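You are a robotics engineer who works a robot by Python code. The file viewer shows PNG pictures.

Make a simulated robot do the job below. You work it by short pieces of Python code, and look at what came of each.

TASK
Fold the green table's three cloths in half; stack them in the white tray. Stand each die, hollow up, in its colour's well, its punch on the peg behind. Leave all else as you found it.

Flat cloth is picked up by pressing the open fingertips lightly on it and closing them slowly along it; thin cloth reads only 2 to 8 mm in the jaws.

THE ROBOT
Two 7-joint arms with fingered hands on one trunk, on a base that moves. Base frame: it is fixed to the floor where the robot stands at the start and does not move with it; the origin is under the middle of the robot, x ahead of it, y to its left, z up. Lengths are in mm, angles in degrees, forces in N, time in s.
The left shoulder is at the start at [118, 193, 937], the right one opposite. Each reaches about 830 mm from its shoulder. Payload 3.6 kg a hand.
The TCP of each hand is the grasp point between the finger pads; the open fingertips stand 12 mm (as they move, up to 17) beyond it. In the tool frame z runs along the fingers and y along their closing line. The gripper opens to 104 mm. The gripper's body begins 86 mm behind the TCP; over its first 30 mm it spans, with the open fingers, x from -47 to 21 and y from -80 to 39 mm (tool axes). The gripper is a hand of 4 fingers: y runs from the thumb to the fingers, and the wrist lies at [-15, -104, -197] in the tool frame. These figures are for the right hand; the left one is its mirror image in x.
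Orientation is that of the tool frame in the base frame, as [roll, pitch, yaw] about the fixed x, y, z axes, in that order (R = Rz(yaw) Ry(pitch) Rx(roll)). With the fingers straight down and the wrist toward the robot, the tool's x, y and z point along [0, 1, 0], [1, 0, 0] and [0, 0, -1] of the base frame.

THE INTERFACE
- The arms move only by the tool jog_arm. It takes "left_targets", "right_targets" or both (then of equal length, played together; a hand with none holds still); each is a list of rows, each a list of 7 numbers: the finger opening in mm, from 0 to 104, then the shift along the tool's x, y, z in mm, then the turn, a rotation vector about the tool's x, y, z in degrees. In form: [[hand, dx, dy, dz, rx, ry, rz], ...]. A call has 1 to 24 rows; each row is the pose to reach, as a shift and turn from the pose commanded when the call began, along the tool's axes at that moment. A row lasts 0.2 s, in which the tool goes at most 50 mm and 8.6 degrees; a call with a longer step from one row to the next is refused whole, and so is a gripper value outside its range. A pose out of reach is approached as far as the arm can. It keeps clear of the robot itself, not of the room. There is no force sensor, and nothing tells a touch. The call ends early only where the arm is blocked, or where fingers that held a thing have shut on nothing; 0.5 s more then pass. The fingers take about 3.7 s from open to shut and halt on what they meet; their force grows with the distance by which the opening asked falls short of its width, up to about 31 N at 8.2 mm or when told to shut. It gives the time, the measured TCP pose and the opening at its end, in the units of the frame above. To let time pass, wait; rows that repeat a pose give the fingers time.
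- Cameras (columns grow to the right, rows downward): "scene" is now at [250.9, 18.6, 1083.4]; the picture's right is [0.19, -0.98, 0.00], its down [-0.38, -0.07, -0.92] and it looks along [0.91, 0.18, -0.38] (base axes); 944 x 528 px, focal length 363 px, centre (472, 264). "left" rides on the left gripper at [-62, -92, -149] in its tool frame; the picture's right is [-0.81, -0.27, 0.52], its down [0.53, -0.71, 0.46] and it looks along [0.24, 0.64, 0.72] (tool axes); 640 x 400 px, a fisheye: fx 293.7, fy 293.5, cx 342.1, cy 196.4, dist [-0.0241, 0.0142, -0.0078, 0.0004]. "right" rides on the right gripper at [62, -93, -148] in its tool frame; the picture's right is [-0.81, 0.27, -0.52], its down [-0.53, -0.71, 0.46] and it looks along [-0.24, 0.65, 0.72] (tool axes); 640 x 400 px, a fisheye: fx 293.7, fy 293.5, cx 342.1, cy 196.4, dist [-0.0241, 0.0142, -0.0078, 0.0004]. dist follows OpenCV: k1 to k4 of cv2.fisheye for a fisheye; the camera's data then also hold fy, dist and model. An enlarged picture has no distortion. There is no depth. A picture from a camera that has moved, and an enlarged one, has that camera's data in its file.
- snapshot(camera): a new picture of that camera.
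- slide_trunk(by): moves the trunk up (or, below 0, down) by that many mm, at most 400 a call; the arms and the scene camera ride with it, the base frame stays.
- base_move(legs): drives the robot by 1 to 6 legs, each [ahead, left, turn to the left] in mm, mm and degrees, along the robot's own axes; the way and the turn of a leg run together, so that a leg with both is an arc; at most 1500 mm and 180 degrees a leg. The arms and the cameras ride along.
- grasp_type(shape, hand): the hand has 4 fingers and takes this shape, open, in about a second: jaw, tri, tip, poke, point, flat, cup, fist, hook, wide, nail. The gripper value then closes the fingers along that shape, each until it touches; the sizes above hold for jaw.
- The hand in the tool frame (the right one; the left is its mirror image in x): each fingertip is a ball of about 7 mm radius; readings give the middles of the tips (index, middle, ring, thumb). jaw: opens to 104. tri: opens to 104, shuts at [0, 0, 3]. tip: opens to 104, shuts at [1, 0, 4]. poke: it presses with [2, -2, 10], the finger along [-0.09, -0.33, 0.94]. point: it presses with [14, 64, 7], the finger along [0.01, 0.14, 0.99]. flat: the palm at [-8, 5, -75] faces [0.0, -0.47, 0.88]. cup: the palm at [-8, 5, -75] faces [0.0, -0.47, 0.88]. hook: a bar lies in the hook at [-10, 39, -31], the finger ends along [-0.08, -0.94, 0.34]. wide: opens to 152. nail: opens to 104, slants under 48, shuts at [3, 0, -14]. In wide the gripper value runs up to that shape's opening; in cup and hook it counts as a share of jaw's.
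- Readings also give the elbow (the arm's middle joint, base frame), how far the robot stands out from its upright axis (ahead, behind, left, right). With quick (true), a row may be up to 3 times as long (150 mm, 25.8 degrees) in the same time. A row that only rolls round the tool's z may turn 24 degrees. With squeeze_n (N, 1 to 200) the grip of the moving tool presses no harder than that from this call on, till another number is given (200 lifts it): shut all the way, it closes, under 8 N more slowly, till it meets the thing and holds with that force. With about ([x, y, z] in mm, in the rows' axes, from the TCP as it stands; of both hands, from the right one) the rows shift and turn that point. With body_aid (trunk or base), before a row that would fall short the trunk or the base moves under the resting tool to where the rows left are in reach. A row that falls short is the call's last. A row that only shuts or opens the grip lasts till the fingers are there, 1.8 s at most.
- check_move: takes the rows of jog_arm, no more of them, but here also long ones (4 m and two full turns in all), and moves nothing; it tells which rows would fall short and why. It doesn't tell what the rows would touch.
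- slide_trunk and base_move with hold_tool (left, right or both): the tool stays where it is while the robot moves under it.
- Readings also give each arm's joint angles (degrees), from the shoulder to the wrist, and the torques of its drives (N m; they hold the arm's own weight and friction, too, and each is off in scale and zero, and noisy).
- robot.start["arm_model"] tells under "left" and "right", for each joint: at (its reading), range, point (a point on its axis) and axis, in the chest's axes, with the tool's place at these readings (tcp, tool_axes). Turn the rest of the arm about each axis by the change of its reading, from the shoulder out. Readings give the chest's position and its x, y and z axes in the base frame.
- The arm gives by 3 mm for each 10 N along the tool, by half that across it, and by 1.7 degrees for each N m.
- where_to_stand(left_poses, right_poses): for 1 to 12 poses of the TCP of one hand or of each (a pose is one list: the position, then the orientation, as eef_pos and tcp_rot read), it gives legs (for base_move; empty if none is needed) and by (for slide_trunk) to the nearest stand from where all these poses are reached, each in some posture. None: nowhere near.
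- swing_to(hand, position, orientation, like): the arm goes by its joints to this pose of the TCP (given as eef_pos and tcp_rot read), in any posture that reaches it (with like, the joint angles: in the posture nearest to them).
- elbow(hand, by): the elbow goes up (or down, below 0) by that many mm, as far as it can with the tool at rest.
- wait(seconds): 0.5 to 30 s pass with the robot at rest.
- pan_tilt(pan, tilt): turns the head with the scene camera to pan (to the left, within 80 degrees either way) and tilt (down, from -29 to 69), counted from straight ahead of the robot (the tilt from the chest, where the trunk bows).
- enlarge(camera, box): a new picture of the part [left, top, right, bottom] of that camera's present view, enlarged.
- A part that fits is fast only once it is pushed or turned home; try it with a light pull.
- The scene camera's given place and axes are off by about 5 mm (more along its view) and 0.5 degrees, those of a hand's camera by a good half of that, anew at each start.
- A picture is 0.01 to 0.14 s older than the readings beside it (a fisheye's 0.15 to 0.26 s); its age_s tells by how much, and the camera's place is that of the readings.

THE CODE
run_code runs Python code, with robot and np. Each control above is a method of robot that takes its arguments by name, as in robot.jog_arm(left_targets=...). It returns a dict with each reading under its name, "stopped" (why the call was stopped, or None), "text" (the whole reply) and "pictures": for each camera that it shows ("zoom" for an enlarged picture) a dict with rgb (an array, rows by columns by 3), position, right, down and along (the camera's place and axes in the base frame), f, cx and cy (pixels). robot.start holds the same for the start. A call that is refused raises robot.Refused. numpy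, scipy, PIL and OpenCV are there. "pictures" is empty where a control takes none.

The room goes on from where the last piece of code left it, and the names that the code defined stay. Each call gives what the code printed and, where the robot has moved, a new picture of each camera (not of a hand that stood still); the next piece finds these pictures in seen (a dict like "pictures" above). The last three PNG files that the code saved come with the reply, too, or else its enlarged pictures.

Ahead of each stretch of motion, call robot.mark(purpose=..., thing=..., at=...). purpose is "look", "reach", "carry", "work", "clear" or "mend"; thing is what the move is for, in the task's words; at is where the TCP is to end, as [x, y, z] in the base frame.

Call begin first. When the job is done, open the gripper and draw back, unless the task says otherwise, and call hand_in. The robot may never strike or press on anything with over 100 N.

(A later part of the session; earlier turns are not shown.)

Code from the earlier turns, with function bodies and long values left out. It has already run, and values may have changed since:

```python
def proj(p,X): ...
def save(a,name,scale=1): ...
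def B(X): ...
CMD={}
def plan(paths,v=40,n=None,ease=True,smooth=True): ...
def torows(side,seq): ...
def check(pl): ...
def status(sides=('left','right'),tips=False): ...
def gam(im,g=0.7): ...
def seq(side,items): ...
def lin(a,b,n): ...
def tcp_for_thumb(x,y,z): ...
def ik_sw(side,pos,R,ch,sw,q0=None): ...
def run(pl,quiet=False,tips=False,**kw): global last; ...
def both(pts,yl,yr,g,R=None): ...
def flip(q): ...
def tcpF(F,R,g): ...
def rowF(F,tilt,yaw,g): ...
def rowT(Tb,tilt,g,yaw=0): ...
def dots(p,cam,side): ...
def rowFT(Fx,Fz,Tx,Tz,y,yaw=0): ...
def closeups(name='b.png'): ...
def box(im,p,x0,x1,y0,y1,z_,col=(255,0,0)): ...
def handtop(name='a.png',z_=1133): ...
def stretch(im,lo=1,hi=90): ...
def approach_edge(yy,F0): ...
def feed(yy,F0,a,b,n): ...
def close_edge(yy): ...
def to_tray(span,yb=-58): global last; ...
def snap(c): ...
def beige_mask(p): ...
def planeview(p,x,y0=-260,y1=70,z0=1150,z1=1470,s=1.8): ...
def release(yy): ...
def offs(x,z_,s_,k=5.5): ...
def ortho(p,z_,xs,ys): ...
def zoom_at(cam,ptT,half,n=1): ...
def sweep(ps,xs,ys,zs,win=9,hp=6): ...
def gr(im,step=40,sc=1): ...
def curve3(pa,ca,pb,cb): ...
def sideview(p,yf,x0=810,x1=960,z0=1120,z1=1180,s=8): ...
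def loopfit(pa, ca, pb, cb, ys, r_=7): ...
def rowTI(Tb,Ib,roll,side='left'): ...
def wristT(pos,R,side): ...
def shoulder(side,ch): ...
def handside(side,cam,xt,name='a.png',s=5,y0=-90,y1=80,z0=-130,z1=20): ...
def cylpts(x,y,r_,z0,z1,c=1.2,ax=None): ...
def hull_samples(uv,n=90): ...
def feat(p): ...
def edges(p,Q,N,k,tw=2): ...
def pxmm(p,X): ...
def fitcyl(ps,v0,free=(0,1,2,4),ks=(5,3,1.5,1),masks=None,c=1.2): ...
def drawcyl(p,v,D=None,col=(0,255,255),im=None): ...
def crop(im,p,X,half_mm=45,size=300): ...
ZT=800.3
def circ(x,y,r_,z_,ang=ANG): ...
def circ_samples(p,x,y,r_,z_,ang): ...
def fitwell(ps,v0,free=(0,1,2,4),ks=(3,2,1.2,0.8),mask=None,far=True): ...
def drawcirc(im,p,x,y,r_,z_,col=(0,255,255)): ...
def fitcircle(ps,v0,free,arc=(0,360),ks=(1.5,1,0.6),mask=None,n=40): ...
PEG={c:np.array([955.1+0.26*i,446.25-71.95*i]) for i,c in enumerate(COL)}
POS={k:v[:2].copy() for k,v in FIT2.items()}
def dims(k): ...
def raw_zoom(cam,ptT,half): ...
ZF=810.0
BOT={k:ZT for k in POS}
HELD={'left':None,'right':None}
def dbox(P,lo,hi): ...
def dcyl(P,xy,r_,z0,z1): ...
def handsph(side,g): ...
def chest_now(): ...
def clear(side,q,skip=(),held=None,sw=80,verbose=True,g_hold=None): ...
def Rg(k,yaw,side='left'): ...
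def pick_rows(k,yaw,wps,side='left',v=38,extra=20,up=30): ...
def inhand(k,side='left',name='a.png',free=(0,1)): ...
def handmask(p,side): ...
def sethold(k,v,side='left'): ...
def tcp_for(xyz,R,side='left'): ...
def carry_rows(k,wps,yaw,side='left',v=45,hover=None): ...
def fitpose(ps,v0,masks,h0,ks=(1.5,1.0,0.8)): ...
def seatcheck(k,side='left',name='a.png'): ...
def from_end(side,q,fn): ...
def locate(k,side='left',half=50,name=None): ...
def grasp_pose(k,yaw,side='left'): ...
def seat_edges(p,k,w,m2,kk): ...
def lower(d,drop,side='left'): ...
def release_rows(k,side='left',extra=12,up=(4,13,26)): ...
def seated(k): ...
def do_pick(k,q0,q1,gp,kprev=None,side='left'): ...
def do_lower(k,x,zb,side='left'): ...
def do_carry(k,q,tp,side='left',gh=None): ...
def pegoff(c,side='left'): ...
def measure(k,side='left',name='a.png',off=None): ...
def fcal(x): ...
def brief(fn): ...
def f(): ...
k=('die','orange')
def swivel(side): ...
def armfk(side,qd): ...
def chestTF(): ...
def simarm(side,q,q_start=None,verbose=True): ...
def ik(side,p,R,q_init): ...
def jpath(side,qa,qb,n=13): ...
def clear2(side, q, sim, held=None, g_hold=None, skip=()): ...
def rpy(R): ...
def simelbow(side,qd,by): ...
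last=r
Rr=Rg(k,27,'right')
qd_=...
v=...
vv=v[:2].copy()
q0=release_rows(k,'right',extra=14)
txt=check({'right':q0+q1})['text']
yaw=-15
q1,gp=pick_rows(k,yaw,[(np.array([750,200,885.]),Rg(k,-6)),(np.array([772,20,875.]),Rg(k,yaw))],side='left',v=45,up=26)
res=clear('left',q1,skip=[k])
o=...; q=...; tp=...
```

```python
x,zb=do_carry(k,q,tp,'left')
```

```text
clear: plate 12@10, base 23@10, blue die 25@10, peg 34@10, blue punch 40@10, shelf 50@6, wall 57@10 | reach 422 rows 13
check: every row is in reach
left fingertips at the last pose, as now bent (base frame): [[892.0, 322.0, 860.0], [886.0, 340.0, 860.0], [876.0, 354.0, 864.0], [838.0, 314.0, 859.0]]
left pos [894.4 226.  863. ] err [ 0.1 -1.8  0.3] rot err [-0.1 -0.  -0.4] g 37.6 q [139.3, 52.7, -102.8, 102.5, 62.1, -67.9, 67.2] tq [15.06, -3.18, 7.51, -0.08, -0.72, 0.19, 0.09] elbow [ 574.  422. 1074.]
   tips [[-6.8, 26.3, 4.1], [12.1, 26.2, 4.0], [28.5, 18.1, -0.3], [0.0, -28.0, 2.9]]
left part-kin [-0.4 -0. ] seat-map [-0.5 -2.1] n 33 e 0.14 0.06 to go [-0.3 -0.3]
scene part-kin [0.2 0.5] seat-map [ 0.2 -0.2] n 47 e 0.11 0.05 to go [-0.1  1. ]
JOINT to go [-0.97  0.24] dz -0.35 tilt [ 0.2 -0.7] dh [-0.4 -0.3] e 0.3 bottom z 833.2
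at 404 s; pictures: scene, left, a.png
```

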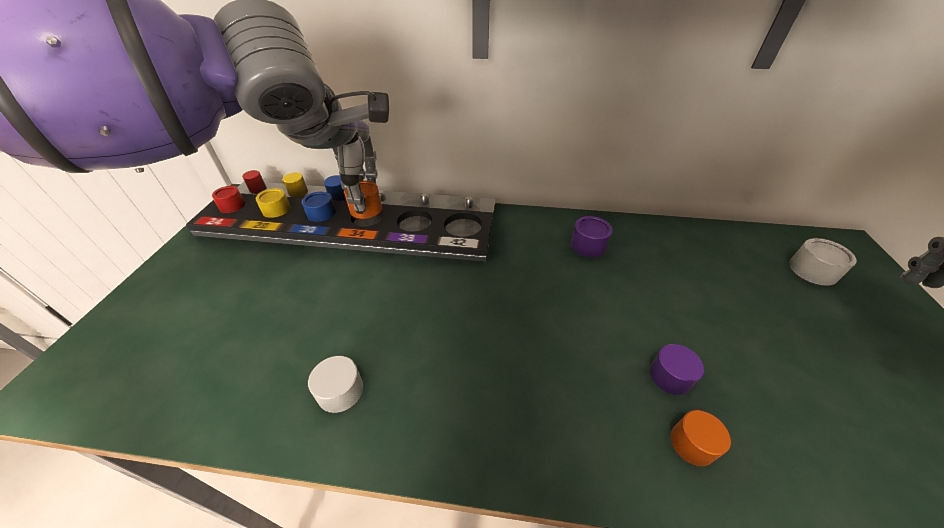

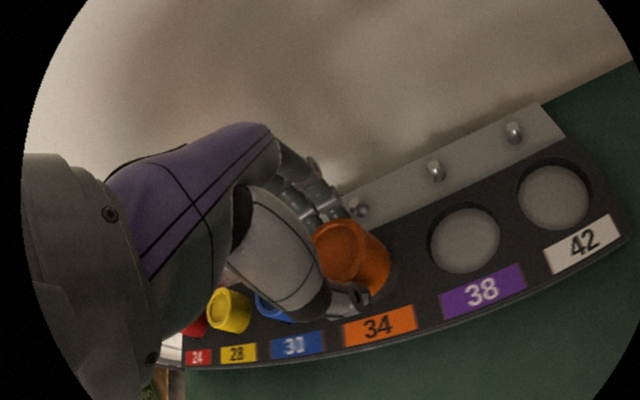

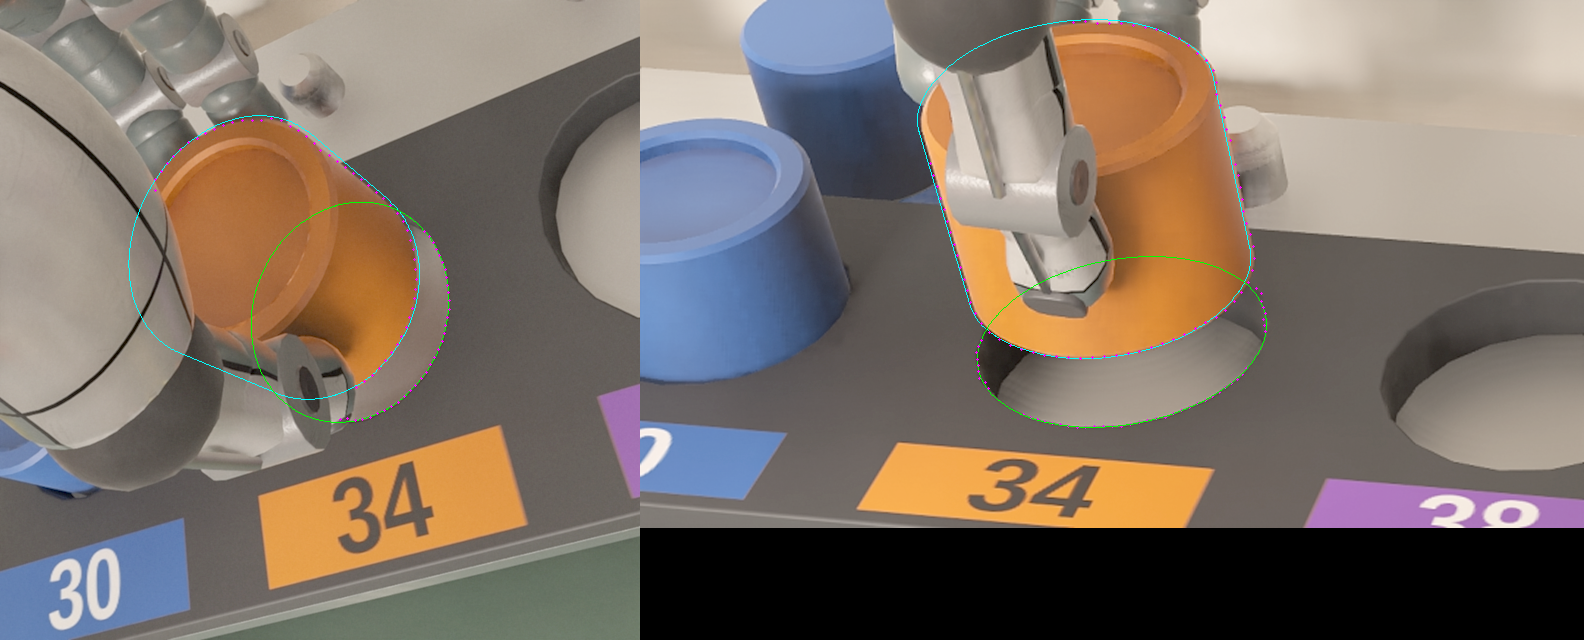

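```python
ok,im1=do_lower(k,np.array([-0.7,0.3]),zb,'left'); print(ok); save(im1,'a.png')
```

```text
left pos [894.  226.2 839.9] err [ 0.3 -1.9  0.2] rot err [-0.1 -0.  -0.4] g 37.6 q [136.6, 52.8, -103.3, 102.8, 59.2, -66.3, 68.9] tq [15.05, -2.39, 7.4, 0.33, -0.73, 0.3, 0.09] elbow [ 576.  422. 1063.]
   tips [[-6.8, 26.3, 4.1], [12.1, 26.2, 4.0], [28.5, 18.1, -0.3], [0.0, -28.0, 2.9]]
lowered: arm gave [ 0.2 -0.1 -0.1] slip in hand [0.6 0. ]
True
at 405 s; pictures: scene, left, a.png
```

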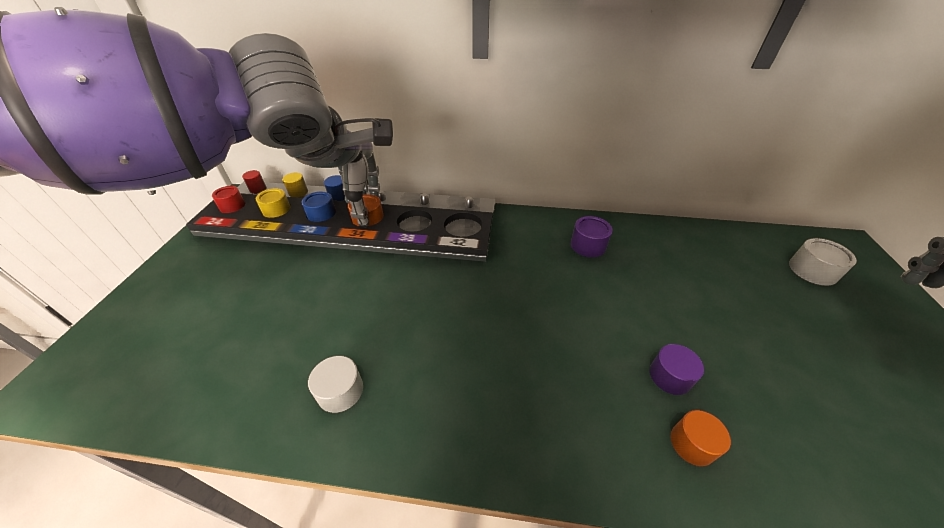

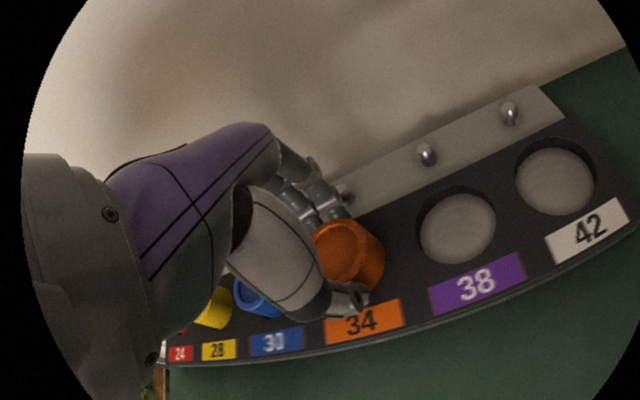

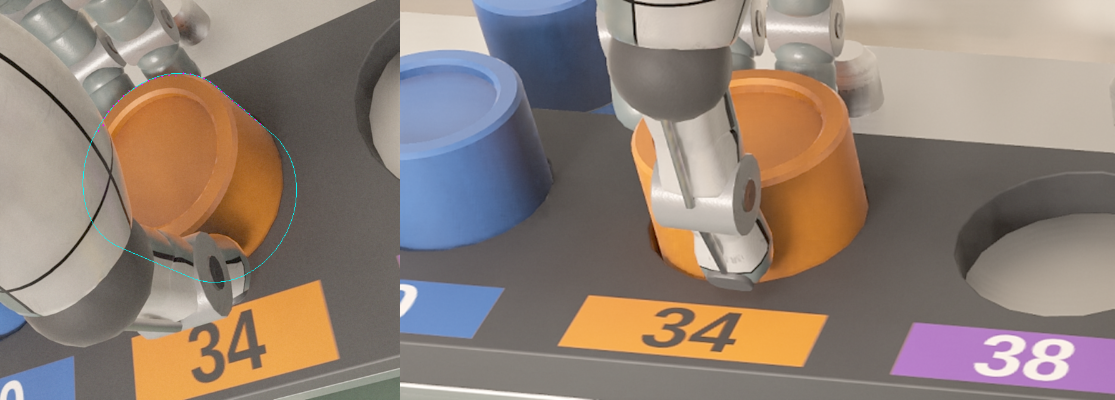

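```python
kp=k; q0=release_rows(kp,'left',extra=12)
k=('punch','orange'); POS[k]=locate(k,'scene',40)
for yaw in (-45,-60):
    q1,gp=from_end('left',q0,lambda:pick_rows(k,yaw,[(np.array([850,190,876.]),Rg(k,5)),(np.array([730,20,880.]),Rg(k,yaw*0.6)),(np.array([645,-130,872.]),Rg(k,yaw))],side='left',v=45,up=26))
    clear('left',q1,skip=[k],sw=100); o=simarm('left',q0+q1); clear2('left',q0+q1,o)
    print(len(q0),len(q1)); 
    o0=o[len(q0)-1][0]
    print(check({'left':(q0+q1)[::2]+[q1[-1]]})['text'][:150])
```

```text
('punch', 'orange') scene d [-0. -0.] 0.05
clear: purple punch -4@16, orange die 13@0, blue die 33@0, plate 36@0, peg 43@0, blue punch 47@0, base 47@0 | reach 411 rows 19
[ 137.   53. -103.  103.   59.  -67.   69.] [ 576.  423. 1063.] [ 783.  223. 1034.]
[ 137.   53. -103.  103.   60.  -67.   69.] [ 575.  423. 1065.] [ 783.  223. 1038.]
[ 140.   55. -101.  110.   62.  -69.   70.] [ 564.  431. 1075.] [ 755.  213. 1066.]
[141.  49. -98. 129.  64. -68.  72.] [ 585.  409. 1086.] [ 666.  132. 1072.]
[140.  24. -95. 131.  63. -68.  79.] [ 654.  292. 1102.] [ 600.    9. 1069.]
[137.   7. -96. 124.  58. -69.  84.] [ 672.  197. 1090.] [ 567.  -69. 1044.]
[135.   6. -99. 124.  53. -68.  86.] [ 675.  194. 1073.] [ 567.  -69. 1018.]
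[135.   6. -99. 124.  53. -68.  86.] [ 675.  194. 1073.] [ 567.  -69. 1018.]
  forearm-shelf (55.1, 9, 0)
7 19
check: every row is in reach
left fingertips at the last pose, as now bent (base frame): [[657.0, -119.0, 822.0], [669.0, -105.0, 822.0], [674.0, -88.0, 824.0], [620.0, -80.0, 821.0]]
every row is in reach
left fingertips at the last pose, as now bent (base frame): [[657.0, -119.0, 822.0], [669.0, -105.0, 822.0], [674.0, -88.0, 824.
clear: purple punch 6@17, orange die 13@0, blue die 33@0, plate 36@0, peg 43@0, blue punch 47@0, base 47@0 | reach 411 rows 20
[ 137.   53. -103.  103.   59.  -67.   69.] [ 576.  423. 1063.] [ 783.  223. 1034.]
[ 137.   53. -103.  103.   60.  -67.   69.] [ 575.  423. 1065.] [ 783.  223. 1038.]
[ 140.   55. -101.  110.   62.  -69.   70.] [ 564.  431. 1075.] [ 755.  213. 1066.]
[141.  53. -99. 127.  66. -64.  65.] [ 572.  423. 1082.] [ 680.  155. 1072.]
[140.  34. -96. 130.  68. -59.  61.] [ 633.  343. 1094.] [ 633.   54. 1071.]
[137.  12. -95. 123.  64. -58.  64.] [ 671.  227. 1086.] [ 597.  -50. 1049.]
[133.  10. -98. 123.  58. -57.  66.] [ 675.  218. 1067.] [ 594.  -56. 1020.]
[133.  10. -98. 123.  58. -57.  66.] [ 675.  217. 1066.] [ 594.  -56. 1018.]
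  forearm-shelf (55.3, 8, 0)
7 20
check: every row is in reach
left fingertips at the last pose, as now bent (base frame): [[651.0, -123.0, 822.0], [666.0, -112.0, 821.0], [675.0, -96.0, 824.0], [625.0, -75.0, 821.0]]
every row is in reach
left fingertips at the last pose, as now bent (base frame): [[651.0, -123.0, 822.0], [666.0, -112.0, 821.0], [675.0, -96.0, 824.
at 405 s; pictures: scene, 1117_zoom.png
```

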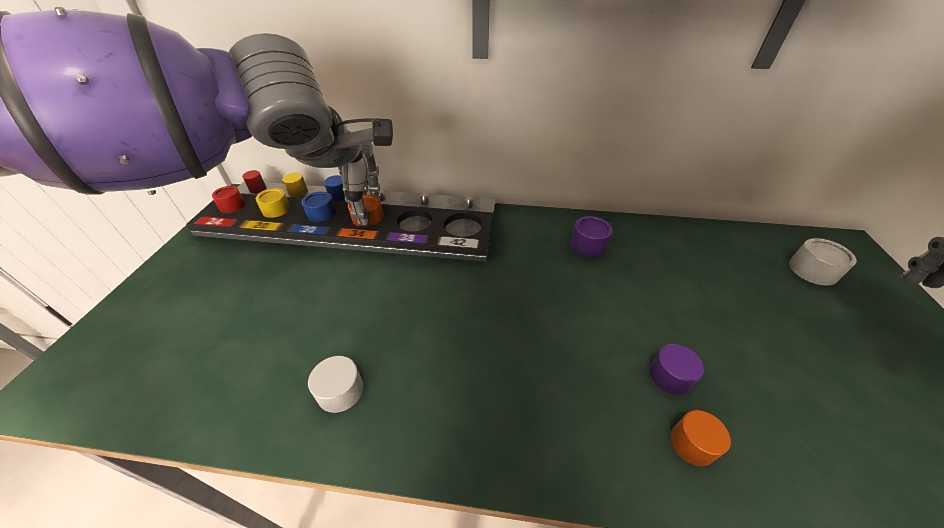

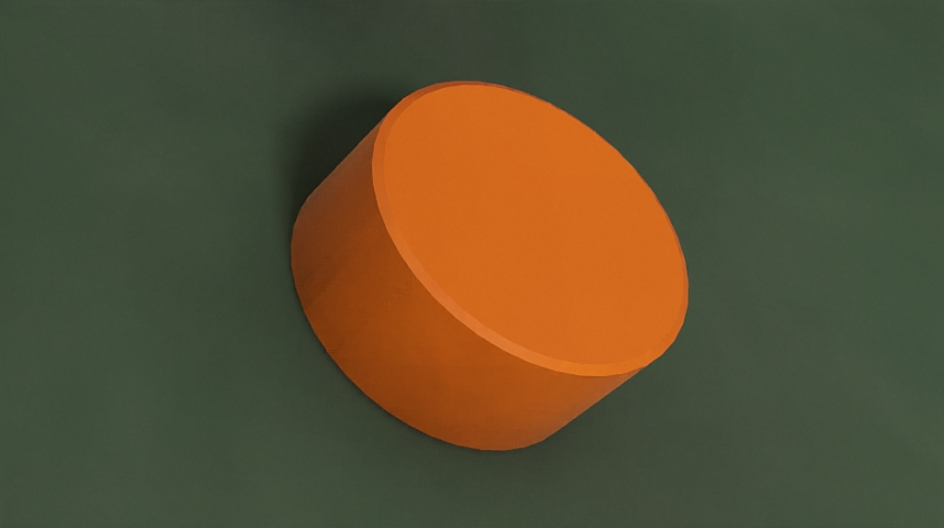

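```python
yaw=-72
q1,gp=from_end('left',q0,lambda:pick_rows(k,yaw,[(np.array([850,190,876.]),Rg(k,3)),(np.array([730,20,880.]),Rg(k,yaw*0.6)),(np.array([642,-130,872.]),Rg(k,yaw))],side='left',v=48,up=26))
res=clear('left',q1,skip=[k],sw=100); clear('left',q0,skip=[kp]); print(len(q0),len(q1))
if min(v_[0] for v_ in res.values())>10:
    im=do_pick(k,q0,q1,gp,kp,'left'); save(im,'a.png')
```

```text
clear: purple punch 9@19, orange die 13@0, blue die 34@0, plate 36@0, peg 43@0, base 47@0, blue punch 48@0 | reach 411 rows 20
clear: plate 7@0, peg 15@0, base 18@0, blue punch 24@0, blue die 24@3, wall 53@0, shelf 62@6 | reach 421 rows 7
7 20
at 405 s; pictures: none, as the robot has not moved
```

```python
im=do_pick(k,q0,q1,gp,kp,'left'); save(im,'a.png')
c0=CMD['left'][0]
print(swivel('left')[0])
q,tp=carry_rows(k,[(c0+[0,3,24],Rg(k,yaw)),(np.array([680,-70,866.]),Rg(k,-45)),(np.array([790,70,866.]),Rg(k,10)),(np.array([880,145,862.]),Rg(k,50)),(np.array([945,185,860.]),Rg(k,60))],60,side='left',v=45)
clear('left',q,held=HELD['left'],g_hold=last['left_gripper_width'],sw=100); o=simarm('left',q); clear2('left',q,o)
```

```text
clear: orange die 5@0, plate 7@0, purple punch 9@26, peg 15@0, base 18@0, blue punch 24@0, blue die 24@3 | reach 421 rows 27
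check: every row is in reach
left fingertips at the last pose, as now bent (base frame): [[645.0, -124.0, 822.0], [662.0, -116.0, 822.0], [674.0, -103.0, 825.0], [629.0, -72.0, 821.0]]
left pos [ 626.2 -166.4  825.4] err [-1.1 -1.4 -0.4] rot err [-0.1 -0.  -0.1] g 27.3 q [132.8, 12.1, -98.4, 119.8, 65.9, -49.1, 48.3] tq [13.92, -0.76, 7.05, 0.79, -0.33, 0.44, 0.05] elbow [ 675.  227. 1063.]
   tips [[-7.0, 19.6, 3.4], [10.6, 20.4, 4.2], [27.9, 13.6, -0.3], [-0.6, -23.5, 3.2]]
grip fit 0.04 moved [0.1 0.8]
in hand [ 4.7 -4.  24.8]
99.27084873201524
clear: shelf 3@18, peg 10@21, wall 11@22, purple punch 12@0, plate 13@20, orange die 15@19, blue punch 23@22 | reach 521 rows 23
[134.  13. -97. 120.  69. -50.  47.] [ 673.  231. 1072.] [ 617.  -50. 1031.]
[138.  20. -95. 127.  66. -57.  61.] [ 662.  272. 1089.] [ 611.  -11. 1055.]
[139.  32. -97. 132.  61. -66.  75.] [ 640.  330. 1090.] [ 623.   43. 1058.]
[140.  37. -98. 130.  59. -76.  89.] [ 627.  354. 1090.] [ 640.   67. 1058.]
[ 140.   38. -100.  124.   59.  -86.  100.] [ 624.  359. 1089.] [ 675.   75. 1058.]
[ 139.   35. -101.  113.   61.  -94.  111.] [ 633.  344. 1087.] [ 726.   72. 1057.]
[ 137.   29. -102.   90.   63.  -98.  114.] [ 648.  317. 1080.] [ 815.   82. 1054.]
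[ 136.   28. -103.   72.   62.  -92.  105.] [ 651.  313. 1072.] [ 881.  139. 1052.]
[ 136.   29. -103.   72.   62.  -91.  104.] [ 649.  318. 1072.] [ 882.  147. 1052.]
  forearm-shelf (2.4, 18, 1)
at 413 s; pictures: scene, left, a.png
```

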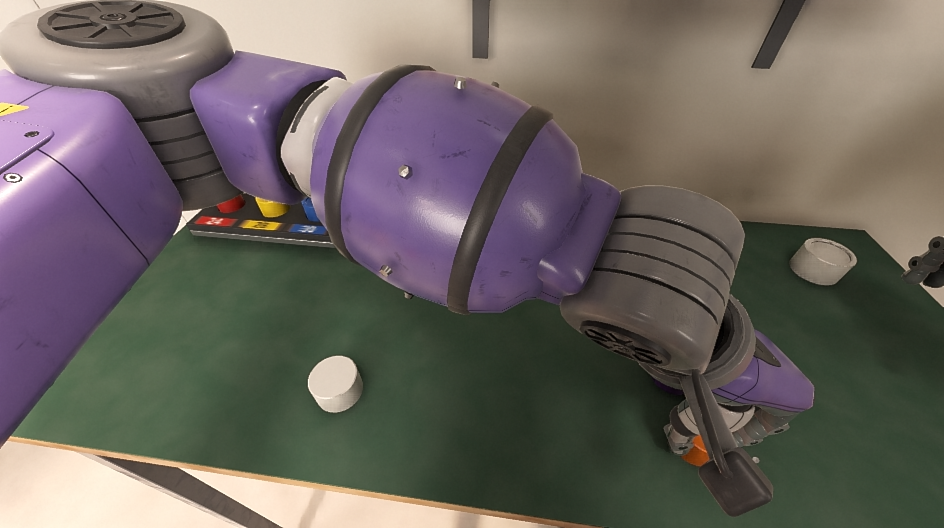

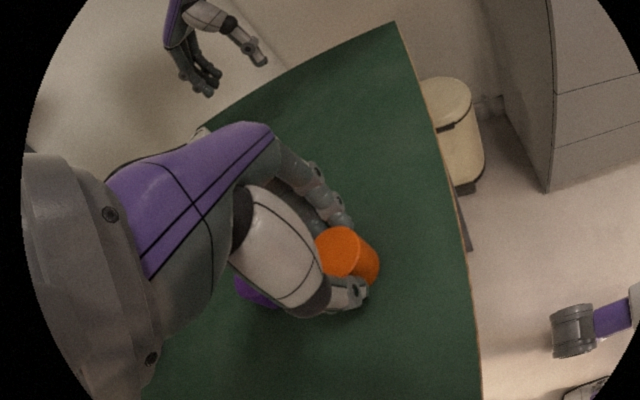

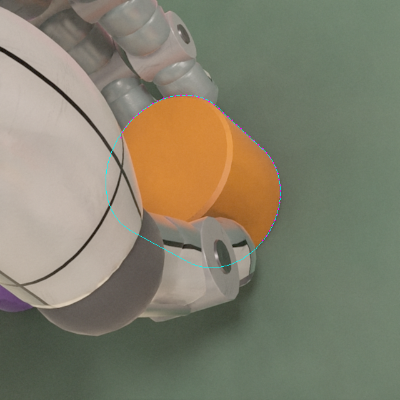

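```python
q,tp=carry_rows(k,[(c0+[0,3,24],Rg(k,yaw)),(np.array([680,-70,866.]),Rg(k,-45)),(np.array([790,80,866.]),Rg(k,5)),(np.array([875,150,861.]),Rg(k,42)),(np.array([945,185,859.5]),Rg(k,58))],60,side='left',v=48)
for by in (-60,-80,-100):
    q2_=simelbow('left',last['left_joint angles'],by)
    o=simarm('left',q,q2_,False); print(by,q2_.round(0),o[-1][0].round(0),o[-1][1].round(0),'min z',min(x[1][2] for x in o).round(0),'q6',min(x[0][5] for x in o).round(0)); clear2('left',q,o)
clear('left',q,held=HELD['left'],g_hold=last['left_gripper_width'],sw=75)
```

```text
-60 [121.  13. -88. 120.  63. -61.  42.] [126.  30. -86.  72.  50. -98.  99.] [ 651.  320. 1034.] min z 1012.0 q6 -103.0
  forearm-shelf (10.3, 16, 0)
-80 [117.  12. -84. 120.  62. -64.  39.] [ 123.   29.  -81.   72.   46. -101.   97.] [ 651.  319. 1021.] min z 992.0 q6 -106.0
  forearm-shelf (10.3, 16, 0)
-100 [113.  12. -81. 120.  61. -68.  37.] [ 120.   29.  -75.   72.   41. -103.   95.] [ 651.  317. 1009.] min z 972.0 q6 -108.0
  forearm-shelf (10.3, 16, 0)
clear: peg 10@19, shelf 10@16, orange die 11@16, wall 11@20, purple punch 12@0, plate 13@18, blue punch 23@20 | reach 521 rows 21
at 413 s; pictures: none, as the robot has not moved
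```

```python
robot.mark(purpose='carry',thing='orange punch',at=B(tp-[0,0,24]).tolist())
r=robot.elbow(hand='left',by=-90); last=r
print(r['stopped'],r['clock']); status(['left'],True)
o=simarm('left',q,None,False); print(o[-1][0].round(0),o[-1][1].round(0)); clear2('left',q,o)
if o[-1][1][2]<1035:
    x,zb=do_carry(k,q,tp,'left')
```

```text
None 414.2
left pos [ 627.1 -165.9  825.6] err [-0.3 -0.8 -0.2] rot err [-0.1 -0.   0. ] g 26.8 q [115.7, 12.5, -83.5, 119.8, 62.0, -65.3, 38.9] tq [14.15, -2.72, 6.78, 2.18, -0.43, 0.6, 0.09] elbow [671. 230. 978.]
   tips [[-7.0, 19.6, 3.4], [10.6, 20.4, 4.2], [27.9, 13.6, -0.3], [-0.6, -23.5, 3.2]]
[ 123.   29.  -79.   72.   45. -101.   97.] [ 651.  319. 1018.]
  forearm-shelf (10.3, 16, 0)
clear: peg 10@19, shelf 10@16, orange die 11@16, wall 12@20, purple punch 12@0, plate 13@18, blue punch 23@20 | reach 520 rows 23
check: every row is in reach
left fingertips at the last pose, as now bent (base frame): [[943.0, 348.0, 857.0], [928.0, 355.0, 856.0], [909.0, 356.0, 859.0], [920.0, 310.0, 856.0]]
left pos [959.7 228.9 860.3] err [ 0.2 -2.3  0.8] rot err [-0.  -0.2 -0.1] g 26.6 q [121.7, 29.1, -77.6, 72.2, 43.3, -101.8, 96.4] tq [18.77, -0.77, 5.72, 1.65, -0.85, 0.05, 0.0] elbow [ 652.  317. 1014.]
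   tips [[-5.6, 19.3, 3.9], [10.6, 20.4, 4.2], [27.9, 13.6, -0.3], [-0.6, -23.5, 3.2]]
purple peg off base [1.49 1.53] 0.24 top [1.53 2.33] 0.34
left part-kin [-0.  -0.4] seat-map [1.5 1.9] n 0 e 0.13 0.0 to go [1.3 4.6]
scene part-kin [0.4 2.3] seat-map [-0.4 -0.5] n 43 e 0.13 0.09 to go [-1.  -0.4]
JOINT to go [0.26 1.47] dz 0.64 tilt [-3.1  0.4] dh [-5.3  0.4] e 0.33 bottom z 835.8
at 419 s; pictures: scene, left, a.png
```

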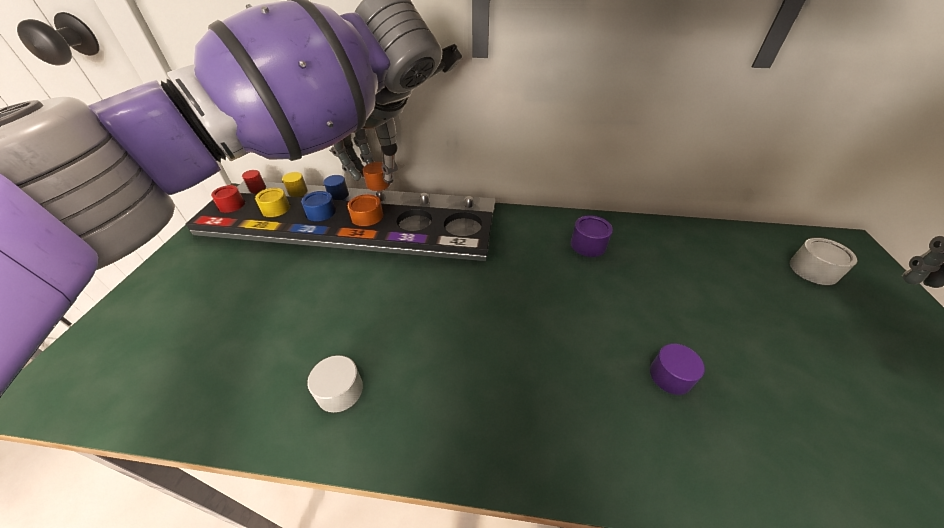

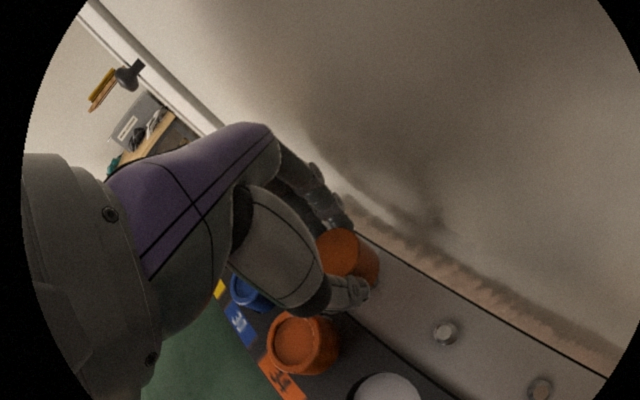

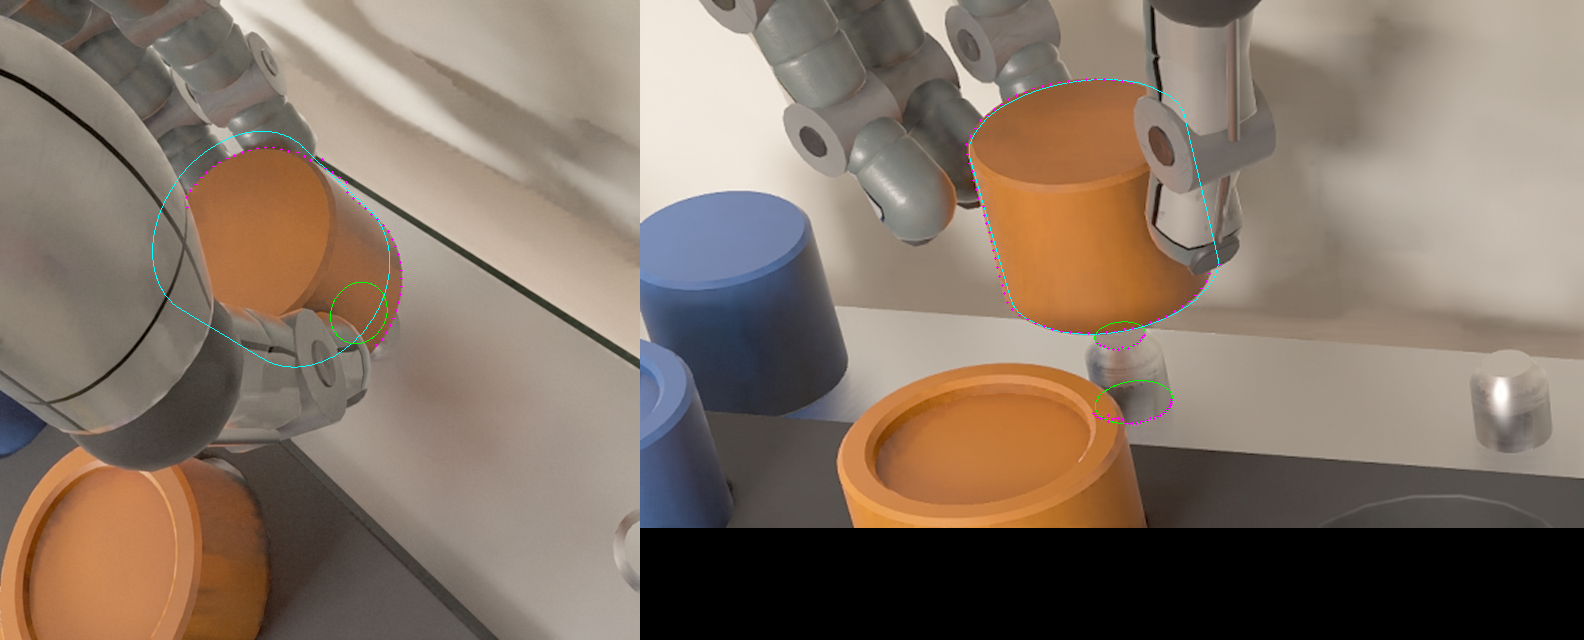

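```python
ims=[]
for c in ('purple','white'):
    p=zoom_at('left',np.r_[PEG[c],815],32,2)
    im=gam(p['rgb'],0.6).astype(np.uint8).copy()
    for off,col in (((0,0),(0,255,0)),):
        drawcirc(im,p,PEG[c][0]+off[0],PEG[c][1]+off[1],7,ZF,col); drawcirc(im,p,PEG[c][0]+off[0],PEG[c][1]+off[1],4.5,824.35,(0,255,255))
    ims.append(im); globals()['pp_'+c]=p
save(np.hstack(ims),'a.png'); print(ims[0].shape, pxmm(pp_purple,np.r_[PEG['purple'],824]))
for d in ([1,0,0],[0,1,0]): print(proj(pp_purple,B(np.array([np.r_[PEG['purple'],824]+d])))-proj(pp_purple,B(np.array([np.r_[PEG['purple'],824]]))))
```

```text
(640, 640, 3) 10.52519876505424
[[  6.71 -10.82]]
[[-11.18  -8.72]]
at 419 s; pictures: a.png
```

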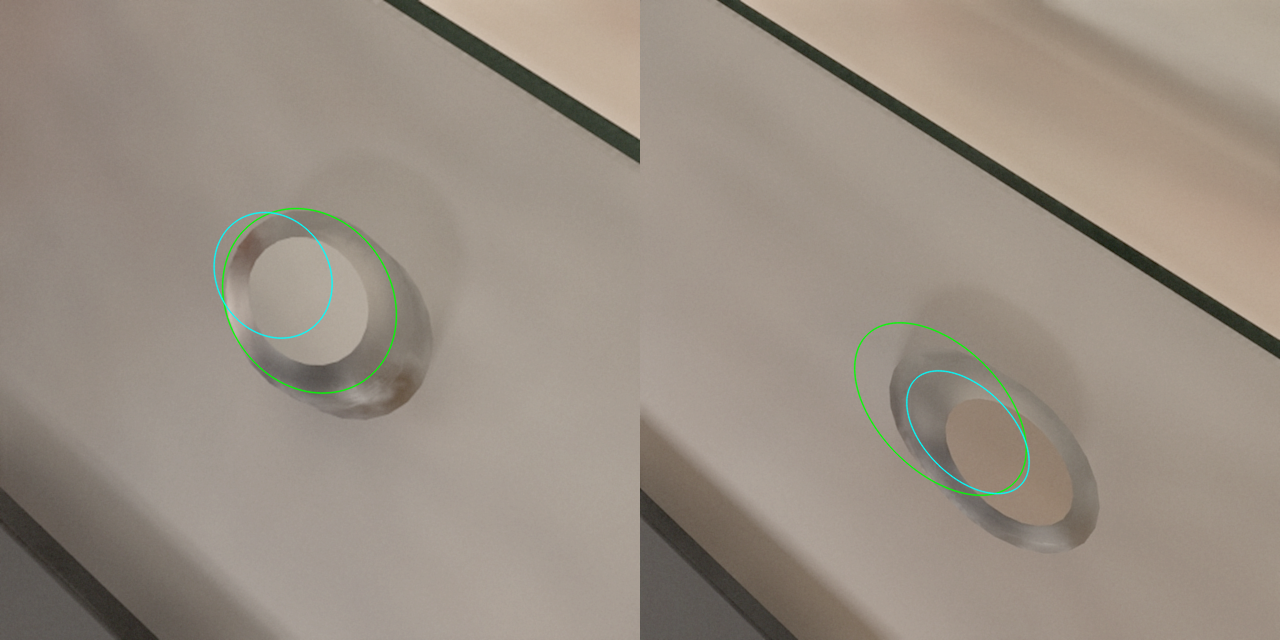

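```python
def pegoff2(c,side='left',guess=(0,-3)):
    p=zoom_at(side,np.r_[PEG[c],815],32,2); best=None
    for dx in (-1.5,0,1.5):
        for dy in (-1.5,0,1.5):
            out=fitcircle([p],[PEG[c][0]+guess[0]+dx,PEG[c][1]+guess[1]+dy,4.5,824.35],(0,1),ks=(1.2,0.8,0.5))
            if best is None or out[1]<best[1]: best=out
    off=best[0][:2]-PEG[c]; print(c,'peg top off',off.round(2),round(best[1],2))
    im=gam(p['rgb'],0.6).astype(np.uint8).copy(); drawcirc(im,p,best[0][0],best[0][1],4.5,824.35); drawcirc(im,p,best[0][0],best[0][1],7,ZF,(0,255,0))
    return off,im
off,imo=pegoff2('purple'); save(imo,'b.png')
x,zb=measure(k,'left',off=np.array([0.1,-3.1]))
```

```text
purple peg top off [ 0.09 -3.02] 0.02
left part-kin [-0.  -0.4] seat-map [ 0.1 -3.1] n 0 e 0.14 0.0 to go [-0.2 -0.4]
scene part-kin [0.4 2.3] seat-map [-0.3 -0.5] n 43 e 0.13 0.07 to go [-0.9 -0.5]
JOINT to go [-0.57 -0.22] dz 0.55 tilt [ 0.1 -1.2] dh [-0.5 -0.4] e 0.08 bottom z 835.7
at 419 s; pictures: b.png, a.png
```

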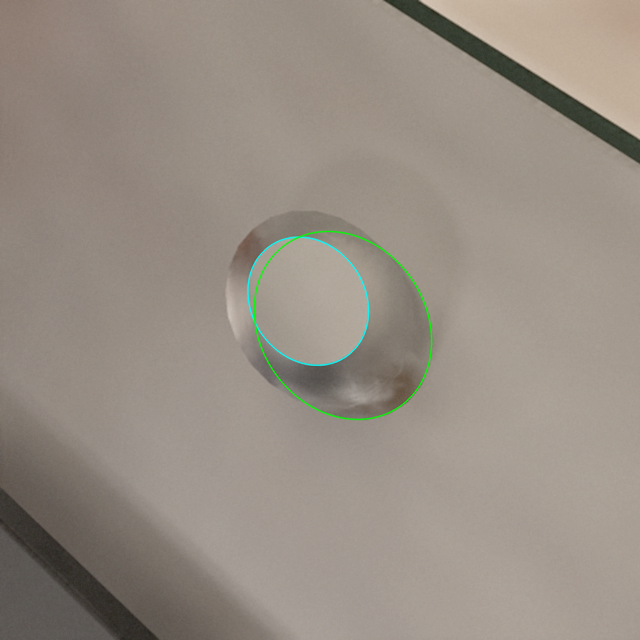

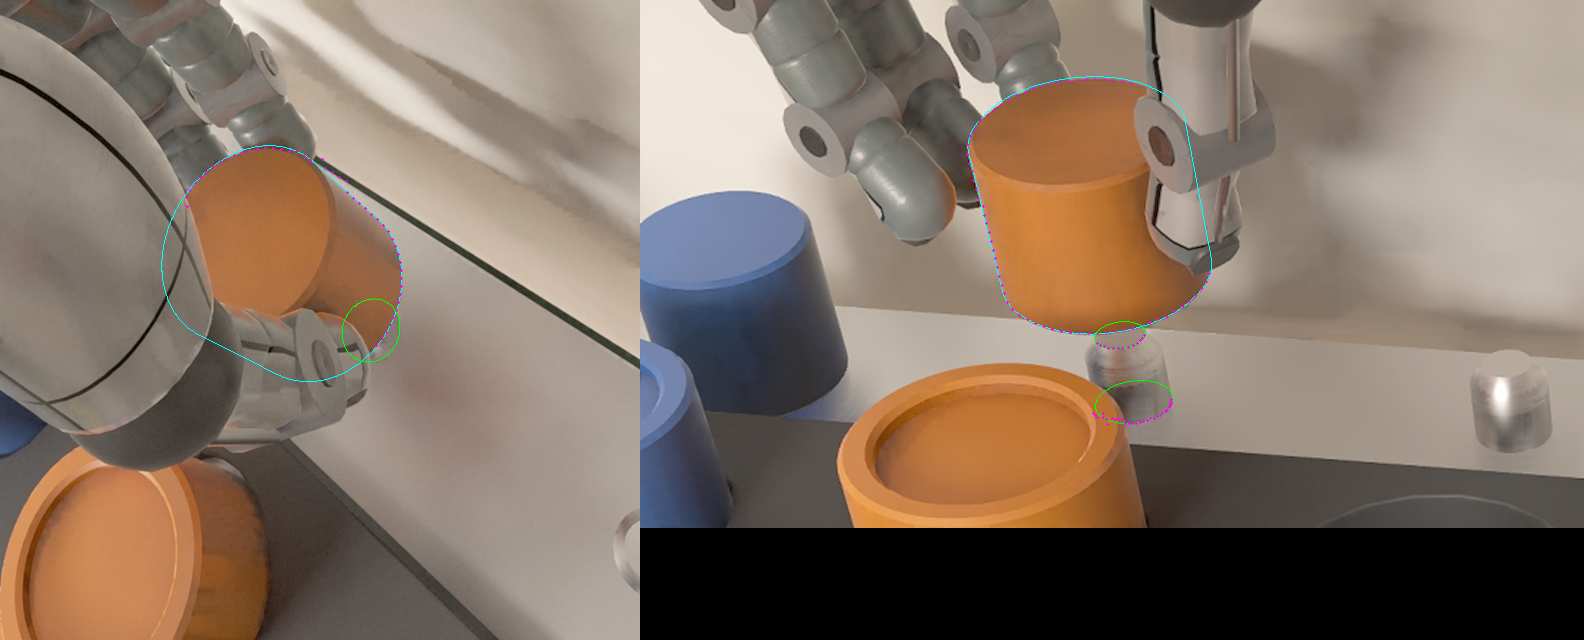

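```python
ok,im1=do_lower(k,x,zb,'left'); print(ok); save(im1,'a.png')
```

```text
left pos [959.2 229.  834.9] err [ 0.3 -1.9  0.9] rot err [-0.  -0.2 -0.1] g 26.6 q [119.7, 29.4, -79.6, 72.4, 43.0, -99.4, 98.5] tq [18.31, -0.69, 6.09, 2.16, -0.79, -0.06, 0.08] elbow [ 650.  319. 1005.]
   tips [[-5.6, 19.3, 3.9], [10.6, 20.4, 4.2], [27.9, 13.6, -0.3], [-0.6, -23.5, 3.2]]
lowered: arm gave [0.1 0.4 0.1] slip in hand [-0.1 -0.1]
True
at 421 s; pictures: scene, left, a.png
```

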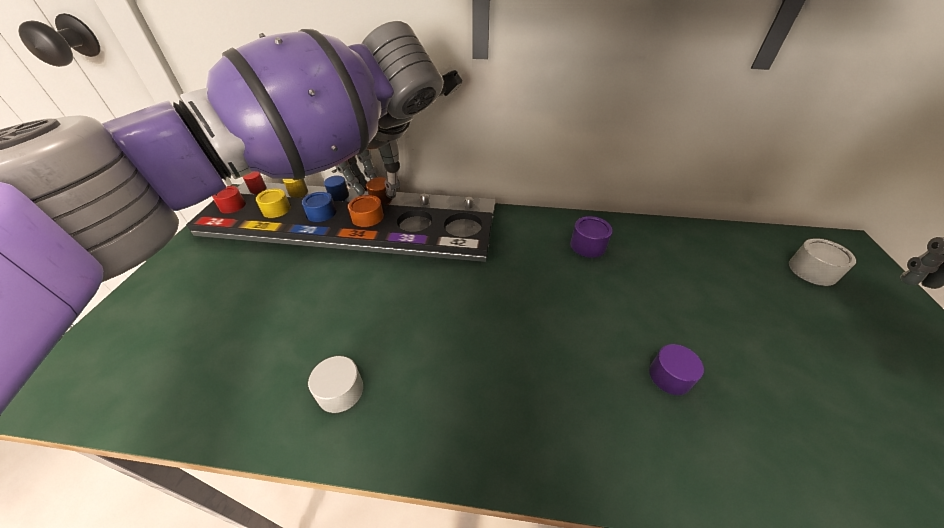

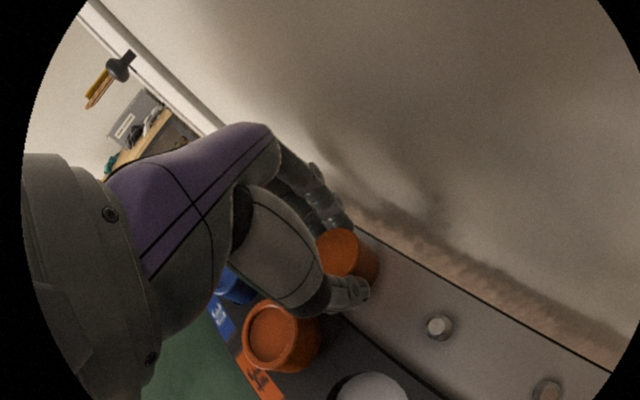

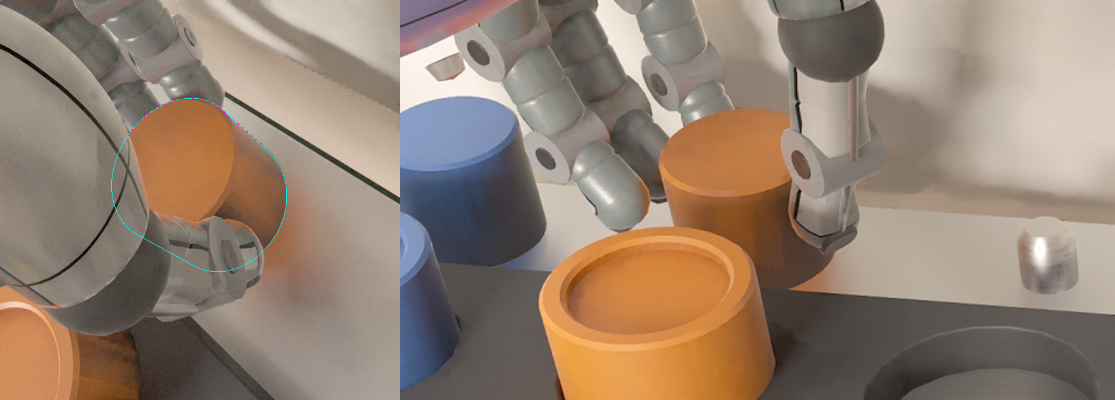

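```python
kp=k; q0=release_rows(kp,'left',extra=7)
k=('die','purple'); POS[k]=locate(k,'scene',40)
yaw=-25
q1,gp=from_end('left',q0,lambda:pick_rows(k,yaw,[(np.array([935,175,861.]),Rg(k,48)),(np.array([885,50,860.]),Rg(k,10)),(np.array([886,-60,857.]),Rg(k,yaw+3))],side='left',v=45,up=24))
clear('left',q0,skip=[kp],sw=80); res=clear('left',q1,skip=[k],sw=80); o=simarm('left',q0+q1); clear2('left',q0+q1,o)
print(len(q0),len(q1)); print(check({'left':(q0+q1)[::2]+[q1[-1]]})['text'][:50])
save(np.zeros((8,8,3),np.uint8),'a.png')
```

```text
('die', 'purple') scene d [-0. -0.] 0.05
clear: blue punch 4@0, plate 9@2, wall 10@0, base 13@0, shelf 14@5, peg 15@0, orange die 23@0 | reach 520 rows 6
clear: shelf 8@3, orange punch 10@0, wall 13@0, orange die 19@2, peg 26@1, blue punch 26@0, plate 28@7 | reach 515 rows 20
[120.  29. -80.  72.  43. -99.  98.] [ 650.  318. 1005.] [ 881.  146. 1026.]
[ 121.   29.  -79.   72.   44. -101.   98.] [ 651.  318. 1011.] [ 881.  145. 1039.]
[ 122.   28.  -79.   80.   46. -103.   94.] [ 653.  313. 1018.] [ 853.  107. 1055.]
[121.  28. -80.  98.  48. -96.  83.] [ 653.  314. 1013.] [ 781.   57. 1055.]
[121.  22. -80.  94.  52. -79.  61.] [ 665.  280. 1011.] [ 781.   18. 1053.]
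[121.  11. -80.  81.  56. -71.  48.] [ 676.  221. 1010.] [ 800.  -38. 1048.]
[119.  11. -81.  81.  54. -69.  49.] [674. 222. 998.] [ 800.  -38. 1024.]
[119.  11. -81.  81.  54. -69.  49.] [674. 222. 998.] [ 800.  -38. 1024.]
  forearm-shelf (7.6, 9, 0)
6 20
check: every row is in reach
left fingertips at the last pose, as now bent (base frame): [[914.0, -14.0, 826.0], [921.0, 1.0, 826.0], [920.0, 20.0, 830.0], [875.0, 5.0, 826.0]]
every row is in reach
left fingertips at the last
at 421 s; pictures: scene, a.png
```

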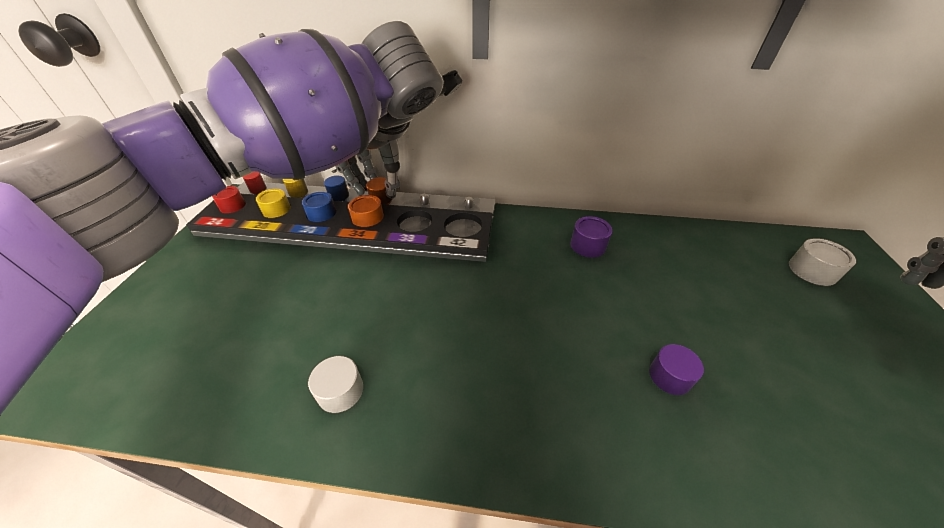

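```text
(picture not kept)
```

```python
HELD['left']=(kp,None)
q0=release_rows(kp,'left',extra=3)
q1,gp=from_end('left',q0,lambda:pick_rows(k,yaw,[(np.array([935,175,860.]),Rg(k,48)),(np.array([885,50,859.]),Rg(k,10)),(np.array([886,-60,857.]),Rg(k,yaw+3))],side='left',v=45,up=24))
clear('left',q0,skip=[kp],sw=80); res=clear('left',q1,skip=[k],sw=80)
im=do_pick(k,q0,q1,gp,kp,'left'); save(im,'a.png')
c0=CMD['left'][0]
q,tp=carry_rows(k,[(c0+[0,4,20],Rg(k,yaw)),(np.array([878,-10,859.]),Rg(k,-12)),(np.array([880,100,860.]),Rg(k,5))],10,side='left',v=42,hover=np.array([0,0,-3.]))
clear('left',q,held=HELD['left'],g_hold=last['left_gripper_width'],sw=78); o=simarm('left',q); clear2('left',q,o)
```

```text
clear: blue punch 5@0, plate 10@2, wall 11@0, base 13@0, peg 13@0, shelf 14@5, orange die 23@0 | reach 520 rows 6
clear: shelf 9@3, orange punch 9@0, wall 14@0, orange die 18@2, peg 25@1, plate 27@7, blue punch 27@0 | reach 515 rows 20
clear: orange punch 0@0, blue punch 5@0, shelf 9@9, plate 10@2, wall 11@0, base 13@0, peg 13@0 | reach 520 rows 26
check: every row is in reach
left fingertips at the last pose, as now bent (base frame): [[914.0, -14.0, 826.0], [921.0, 1.0, 826.0], [920.0, 20.0, 830.0], [875.0, 5.0, 826.0]]
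left pos [892.1 -99.7 829.4] err [-0.8 -2.1 -0.3] rot err [0.4 0.1 0. ] g 40.0 q [118.9, 10.5, -81.0, 81.0, 53.5, -69.8, 48.6] tq [18.13, -1.58, 7.02, 2.05, -0.53, 0.43, 0.04] elbow [675. 218. 997.]
   tips [[-5.9, 25.7, 3.5], [11.4, 26.9, 4.2], [28.3, 20.2, 1.0], [0.0, -31.1, 4.2]]
grip fit 0.06 moved [-1.9  0.5]
in hand [ 3.4 -4.3 29. ]
clear: plate 9@9, shelf 10@7, base 20@9, orange die 24@9, peg 32@9, orange punch 35@9, wall 52@0 | reach 493 rows 10
[120.  11. -80.  82.  55. -70.  48.] [ 675.  222. 1002.] [ 800.  -36. 1036.]
[121.  12. -80.  83.  55. -72.  49.] [ 675.  227. 1008.] [ 798.  -32. 1046.]
[121.  16. -79.  88.  54. -76.  55.] [ 672.  250. 1009.] [ 787.  -13. 1051.]
[121.  23. -79.  96.  53. -80.  60.] [ 662.  287. 1009.] [ 775.   24. 1053.]
[121.  28. -79. 100.  52. -82.  64.] [ 653.  313. 1009.] [ 771.   53. 1054.]
[120.  33. -78. 103.  51. -85.  68.] [ 642.  337. 1009.] [ 769.   82. 1054.]
[120.  38. -78. 104.  51. -86.  70.] [ 629.  359. 1010.] [ 770.  110. 1054.]
[120.  41. -78. 104.  51. -85.  69.] [ 621.  372. 1010.] [ 777.  132. 1054.]
[120.  42. -77. 102.  51. -85.  68.] [ 616.  378. 1010.] [ 783.  145. 1054.]
[120.  42. -77. 102.  51. -84.  68.] [ 615.  380. 1010.] [ 786.  151. 1054.]
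[120.  42. -77. 102.  51. -84.  68.] [ 615.  380. 1010.] [ 786.  151. 1054.]
  forearm-shelf (10.1, 7, 0)
at 429 s; pictures: scene, left, a.png
```

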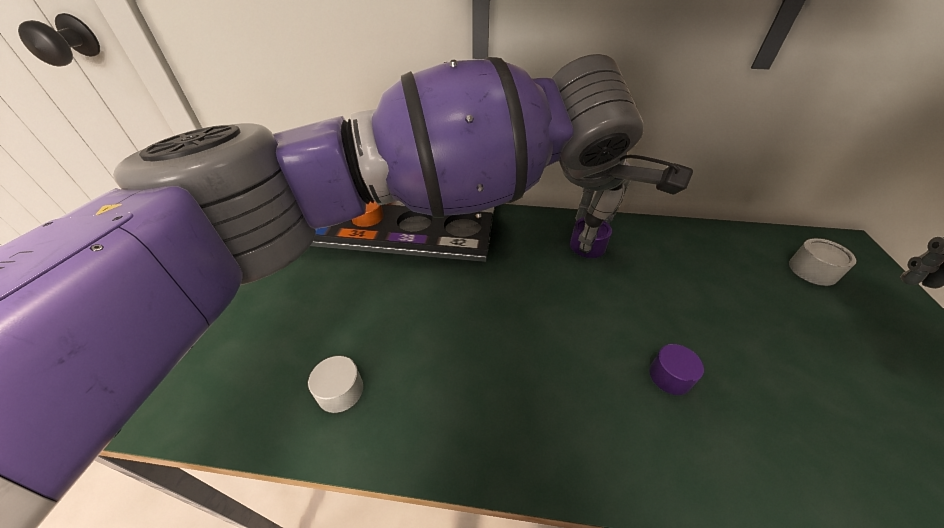

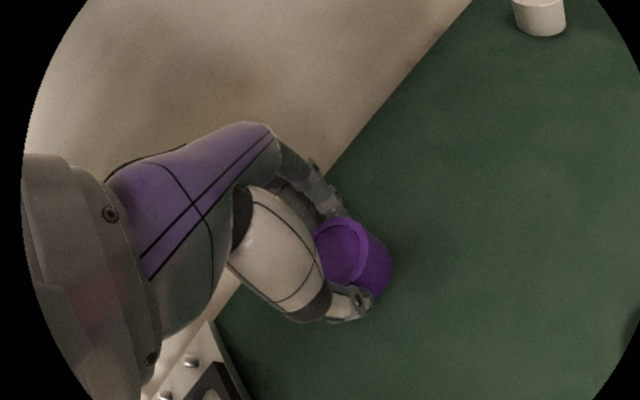

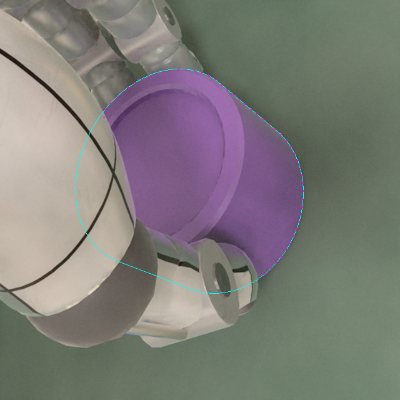

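```python
x,zb=do_carry(k,q,tp,'left')
```

```text
clear: plate 9@9, shelf 10@7, base 20@9, orange die 24@9, peg 32@9, orange punch 35@9, wall 52@0 | reach 493 rows 12
check: every row is in reach
left fingertips at the last pose, as now bent (base frame): [[901.0, 251.0, 857.0], [898.0, 268.0, 857.0], [886.0, 282.0, 859.0], [845.0, 241.0, 856.0]]
left pos [896.7 153.8 859.4] err [ 0.3 -1.4  0.1] rot err [0.4 0.2 0. ] g 39.4 q [119.7, 41.9, -77.2, 101.5, 51.1, -85.1, 67.8] tq [17.07, -1.34, 7.16, 1.84, -0.8, 0.23, 0.08] elbow [ 616.  378. 1009.]
   tips [[-5.9, 25.7, 3.5], [11.4, 26.9, 4.2], [28.3, 20.2, 1.0], [-0.7, -32.1, 3.3]]
left part-kin [-0.4  0. ] seat-map [-0.1 -0.1] n 29 e 0.08 0.07 to go [0.1 1.1]
scene part-kin [0.4 0.5] seat-map [ 0.2 -0.1] n 43 e 0.14 0.05 to go [-0.4  0.5]
JOINT to go [0.55 1.29] dz 0.12 tilt [-1.3  1.5] dh [-0.  -0.4] e 0.11 bottom z 830.4
at 432 s; pictures: scene, left, a.png
```

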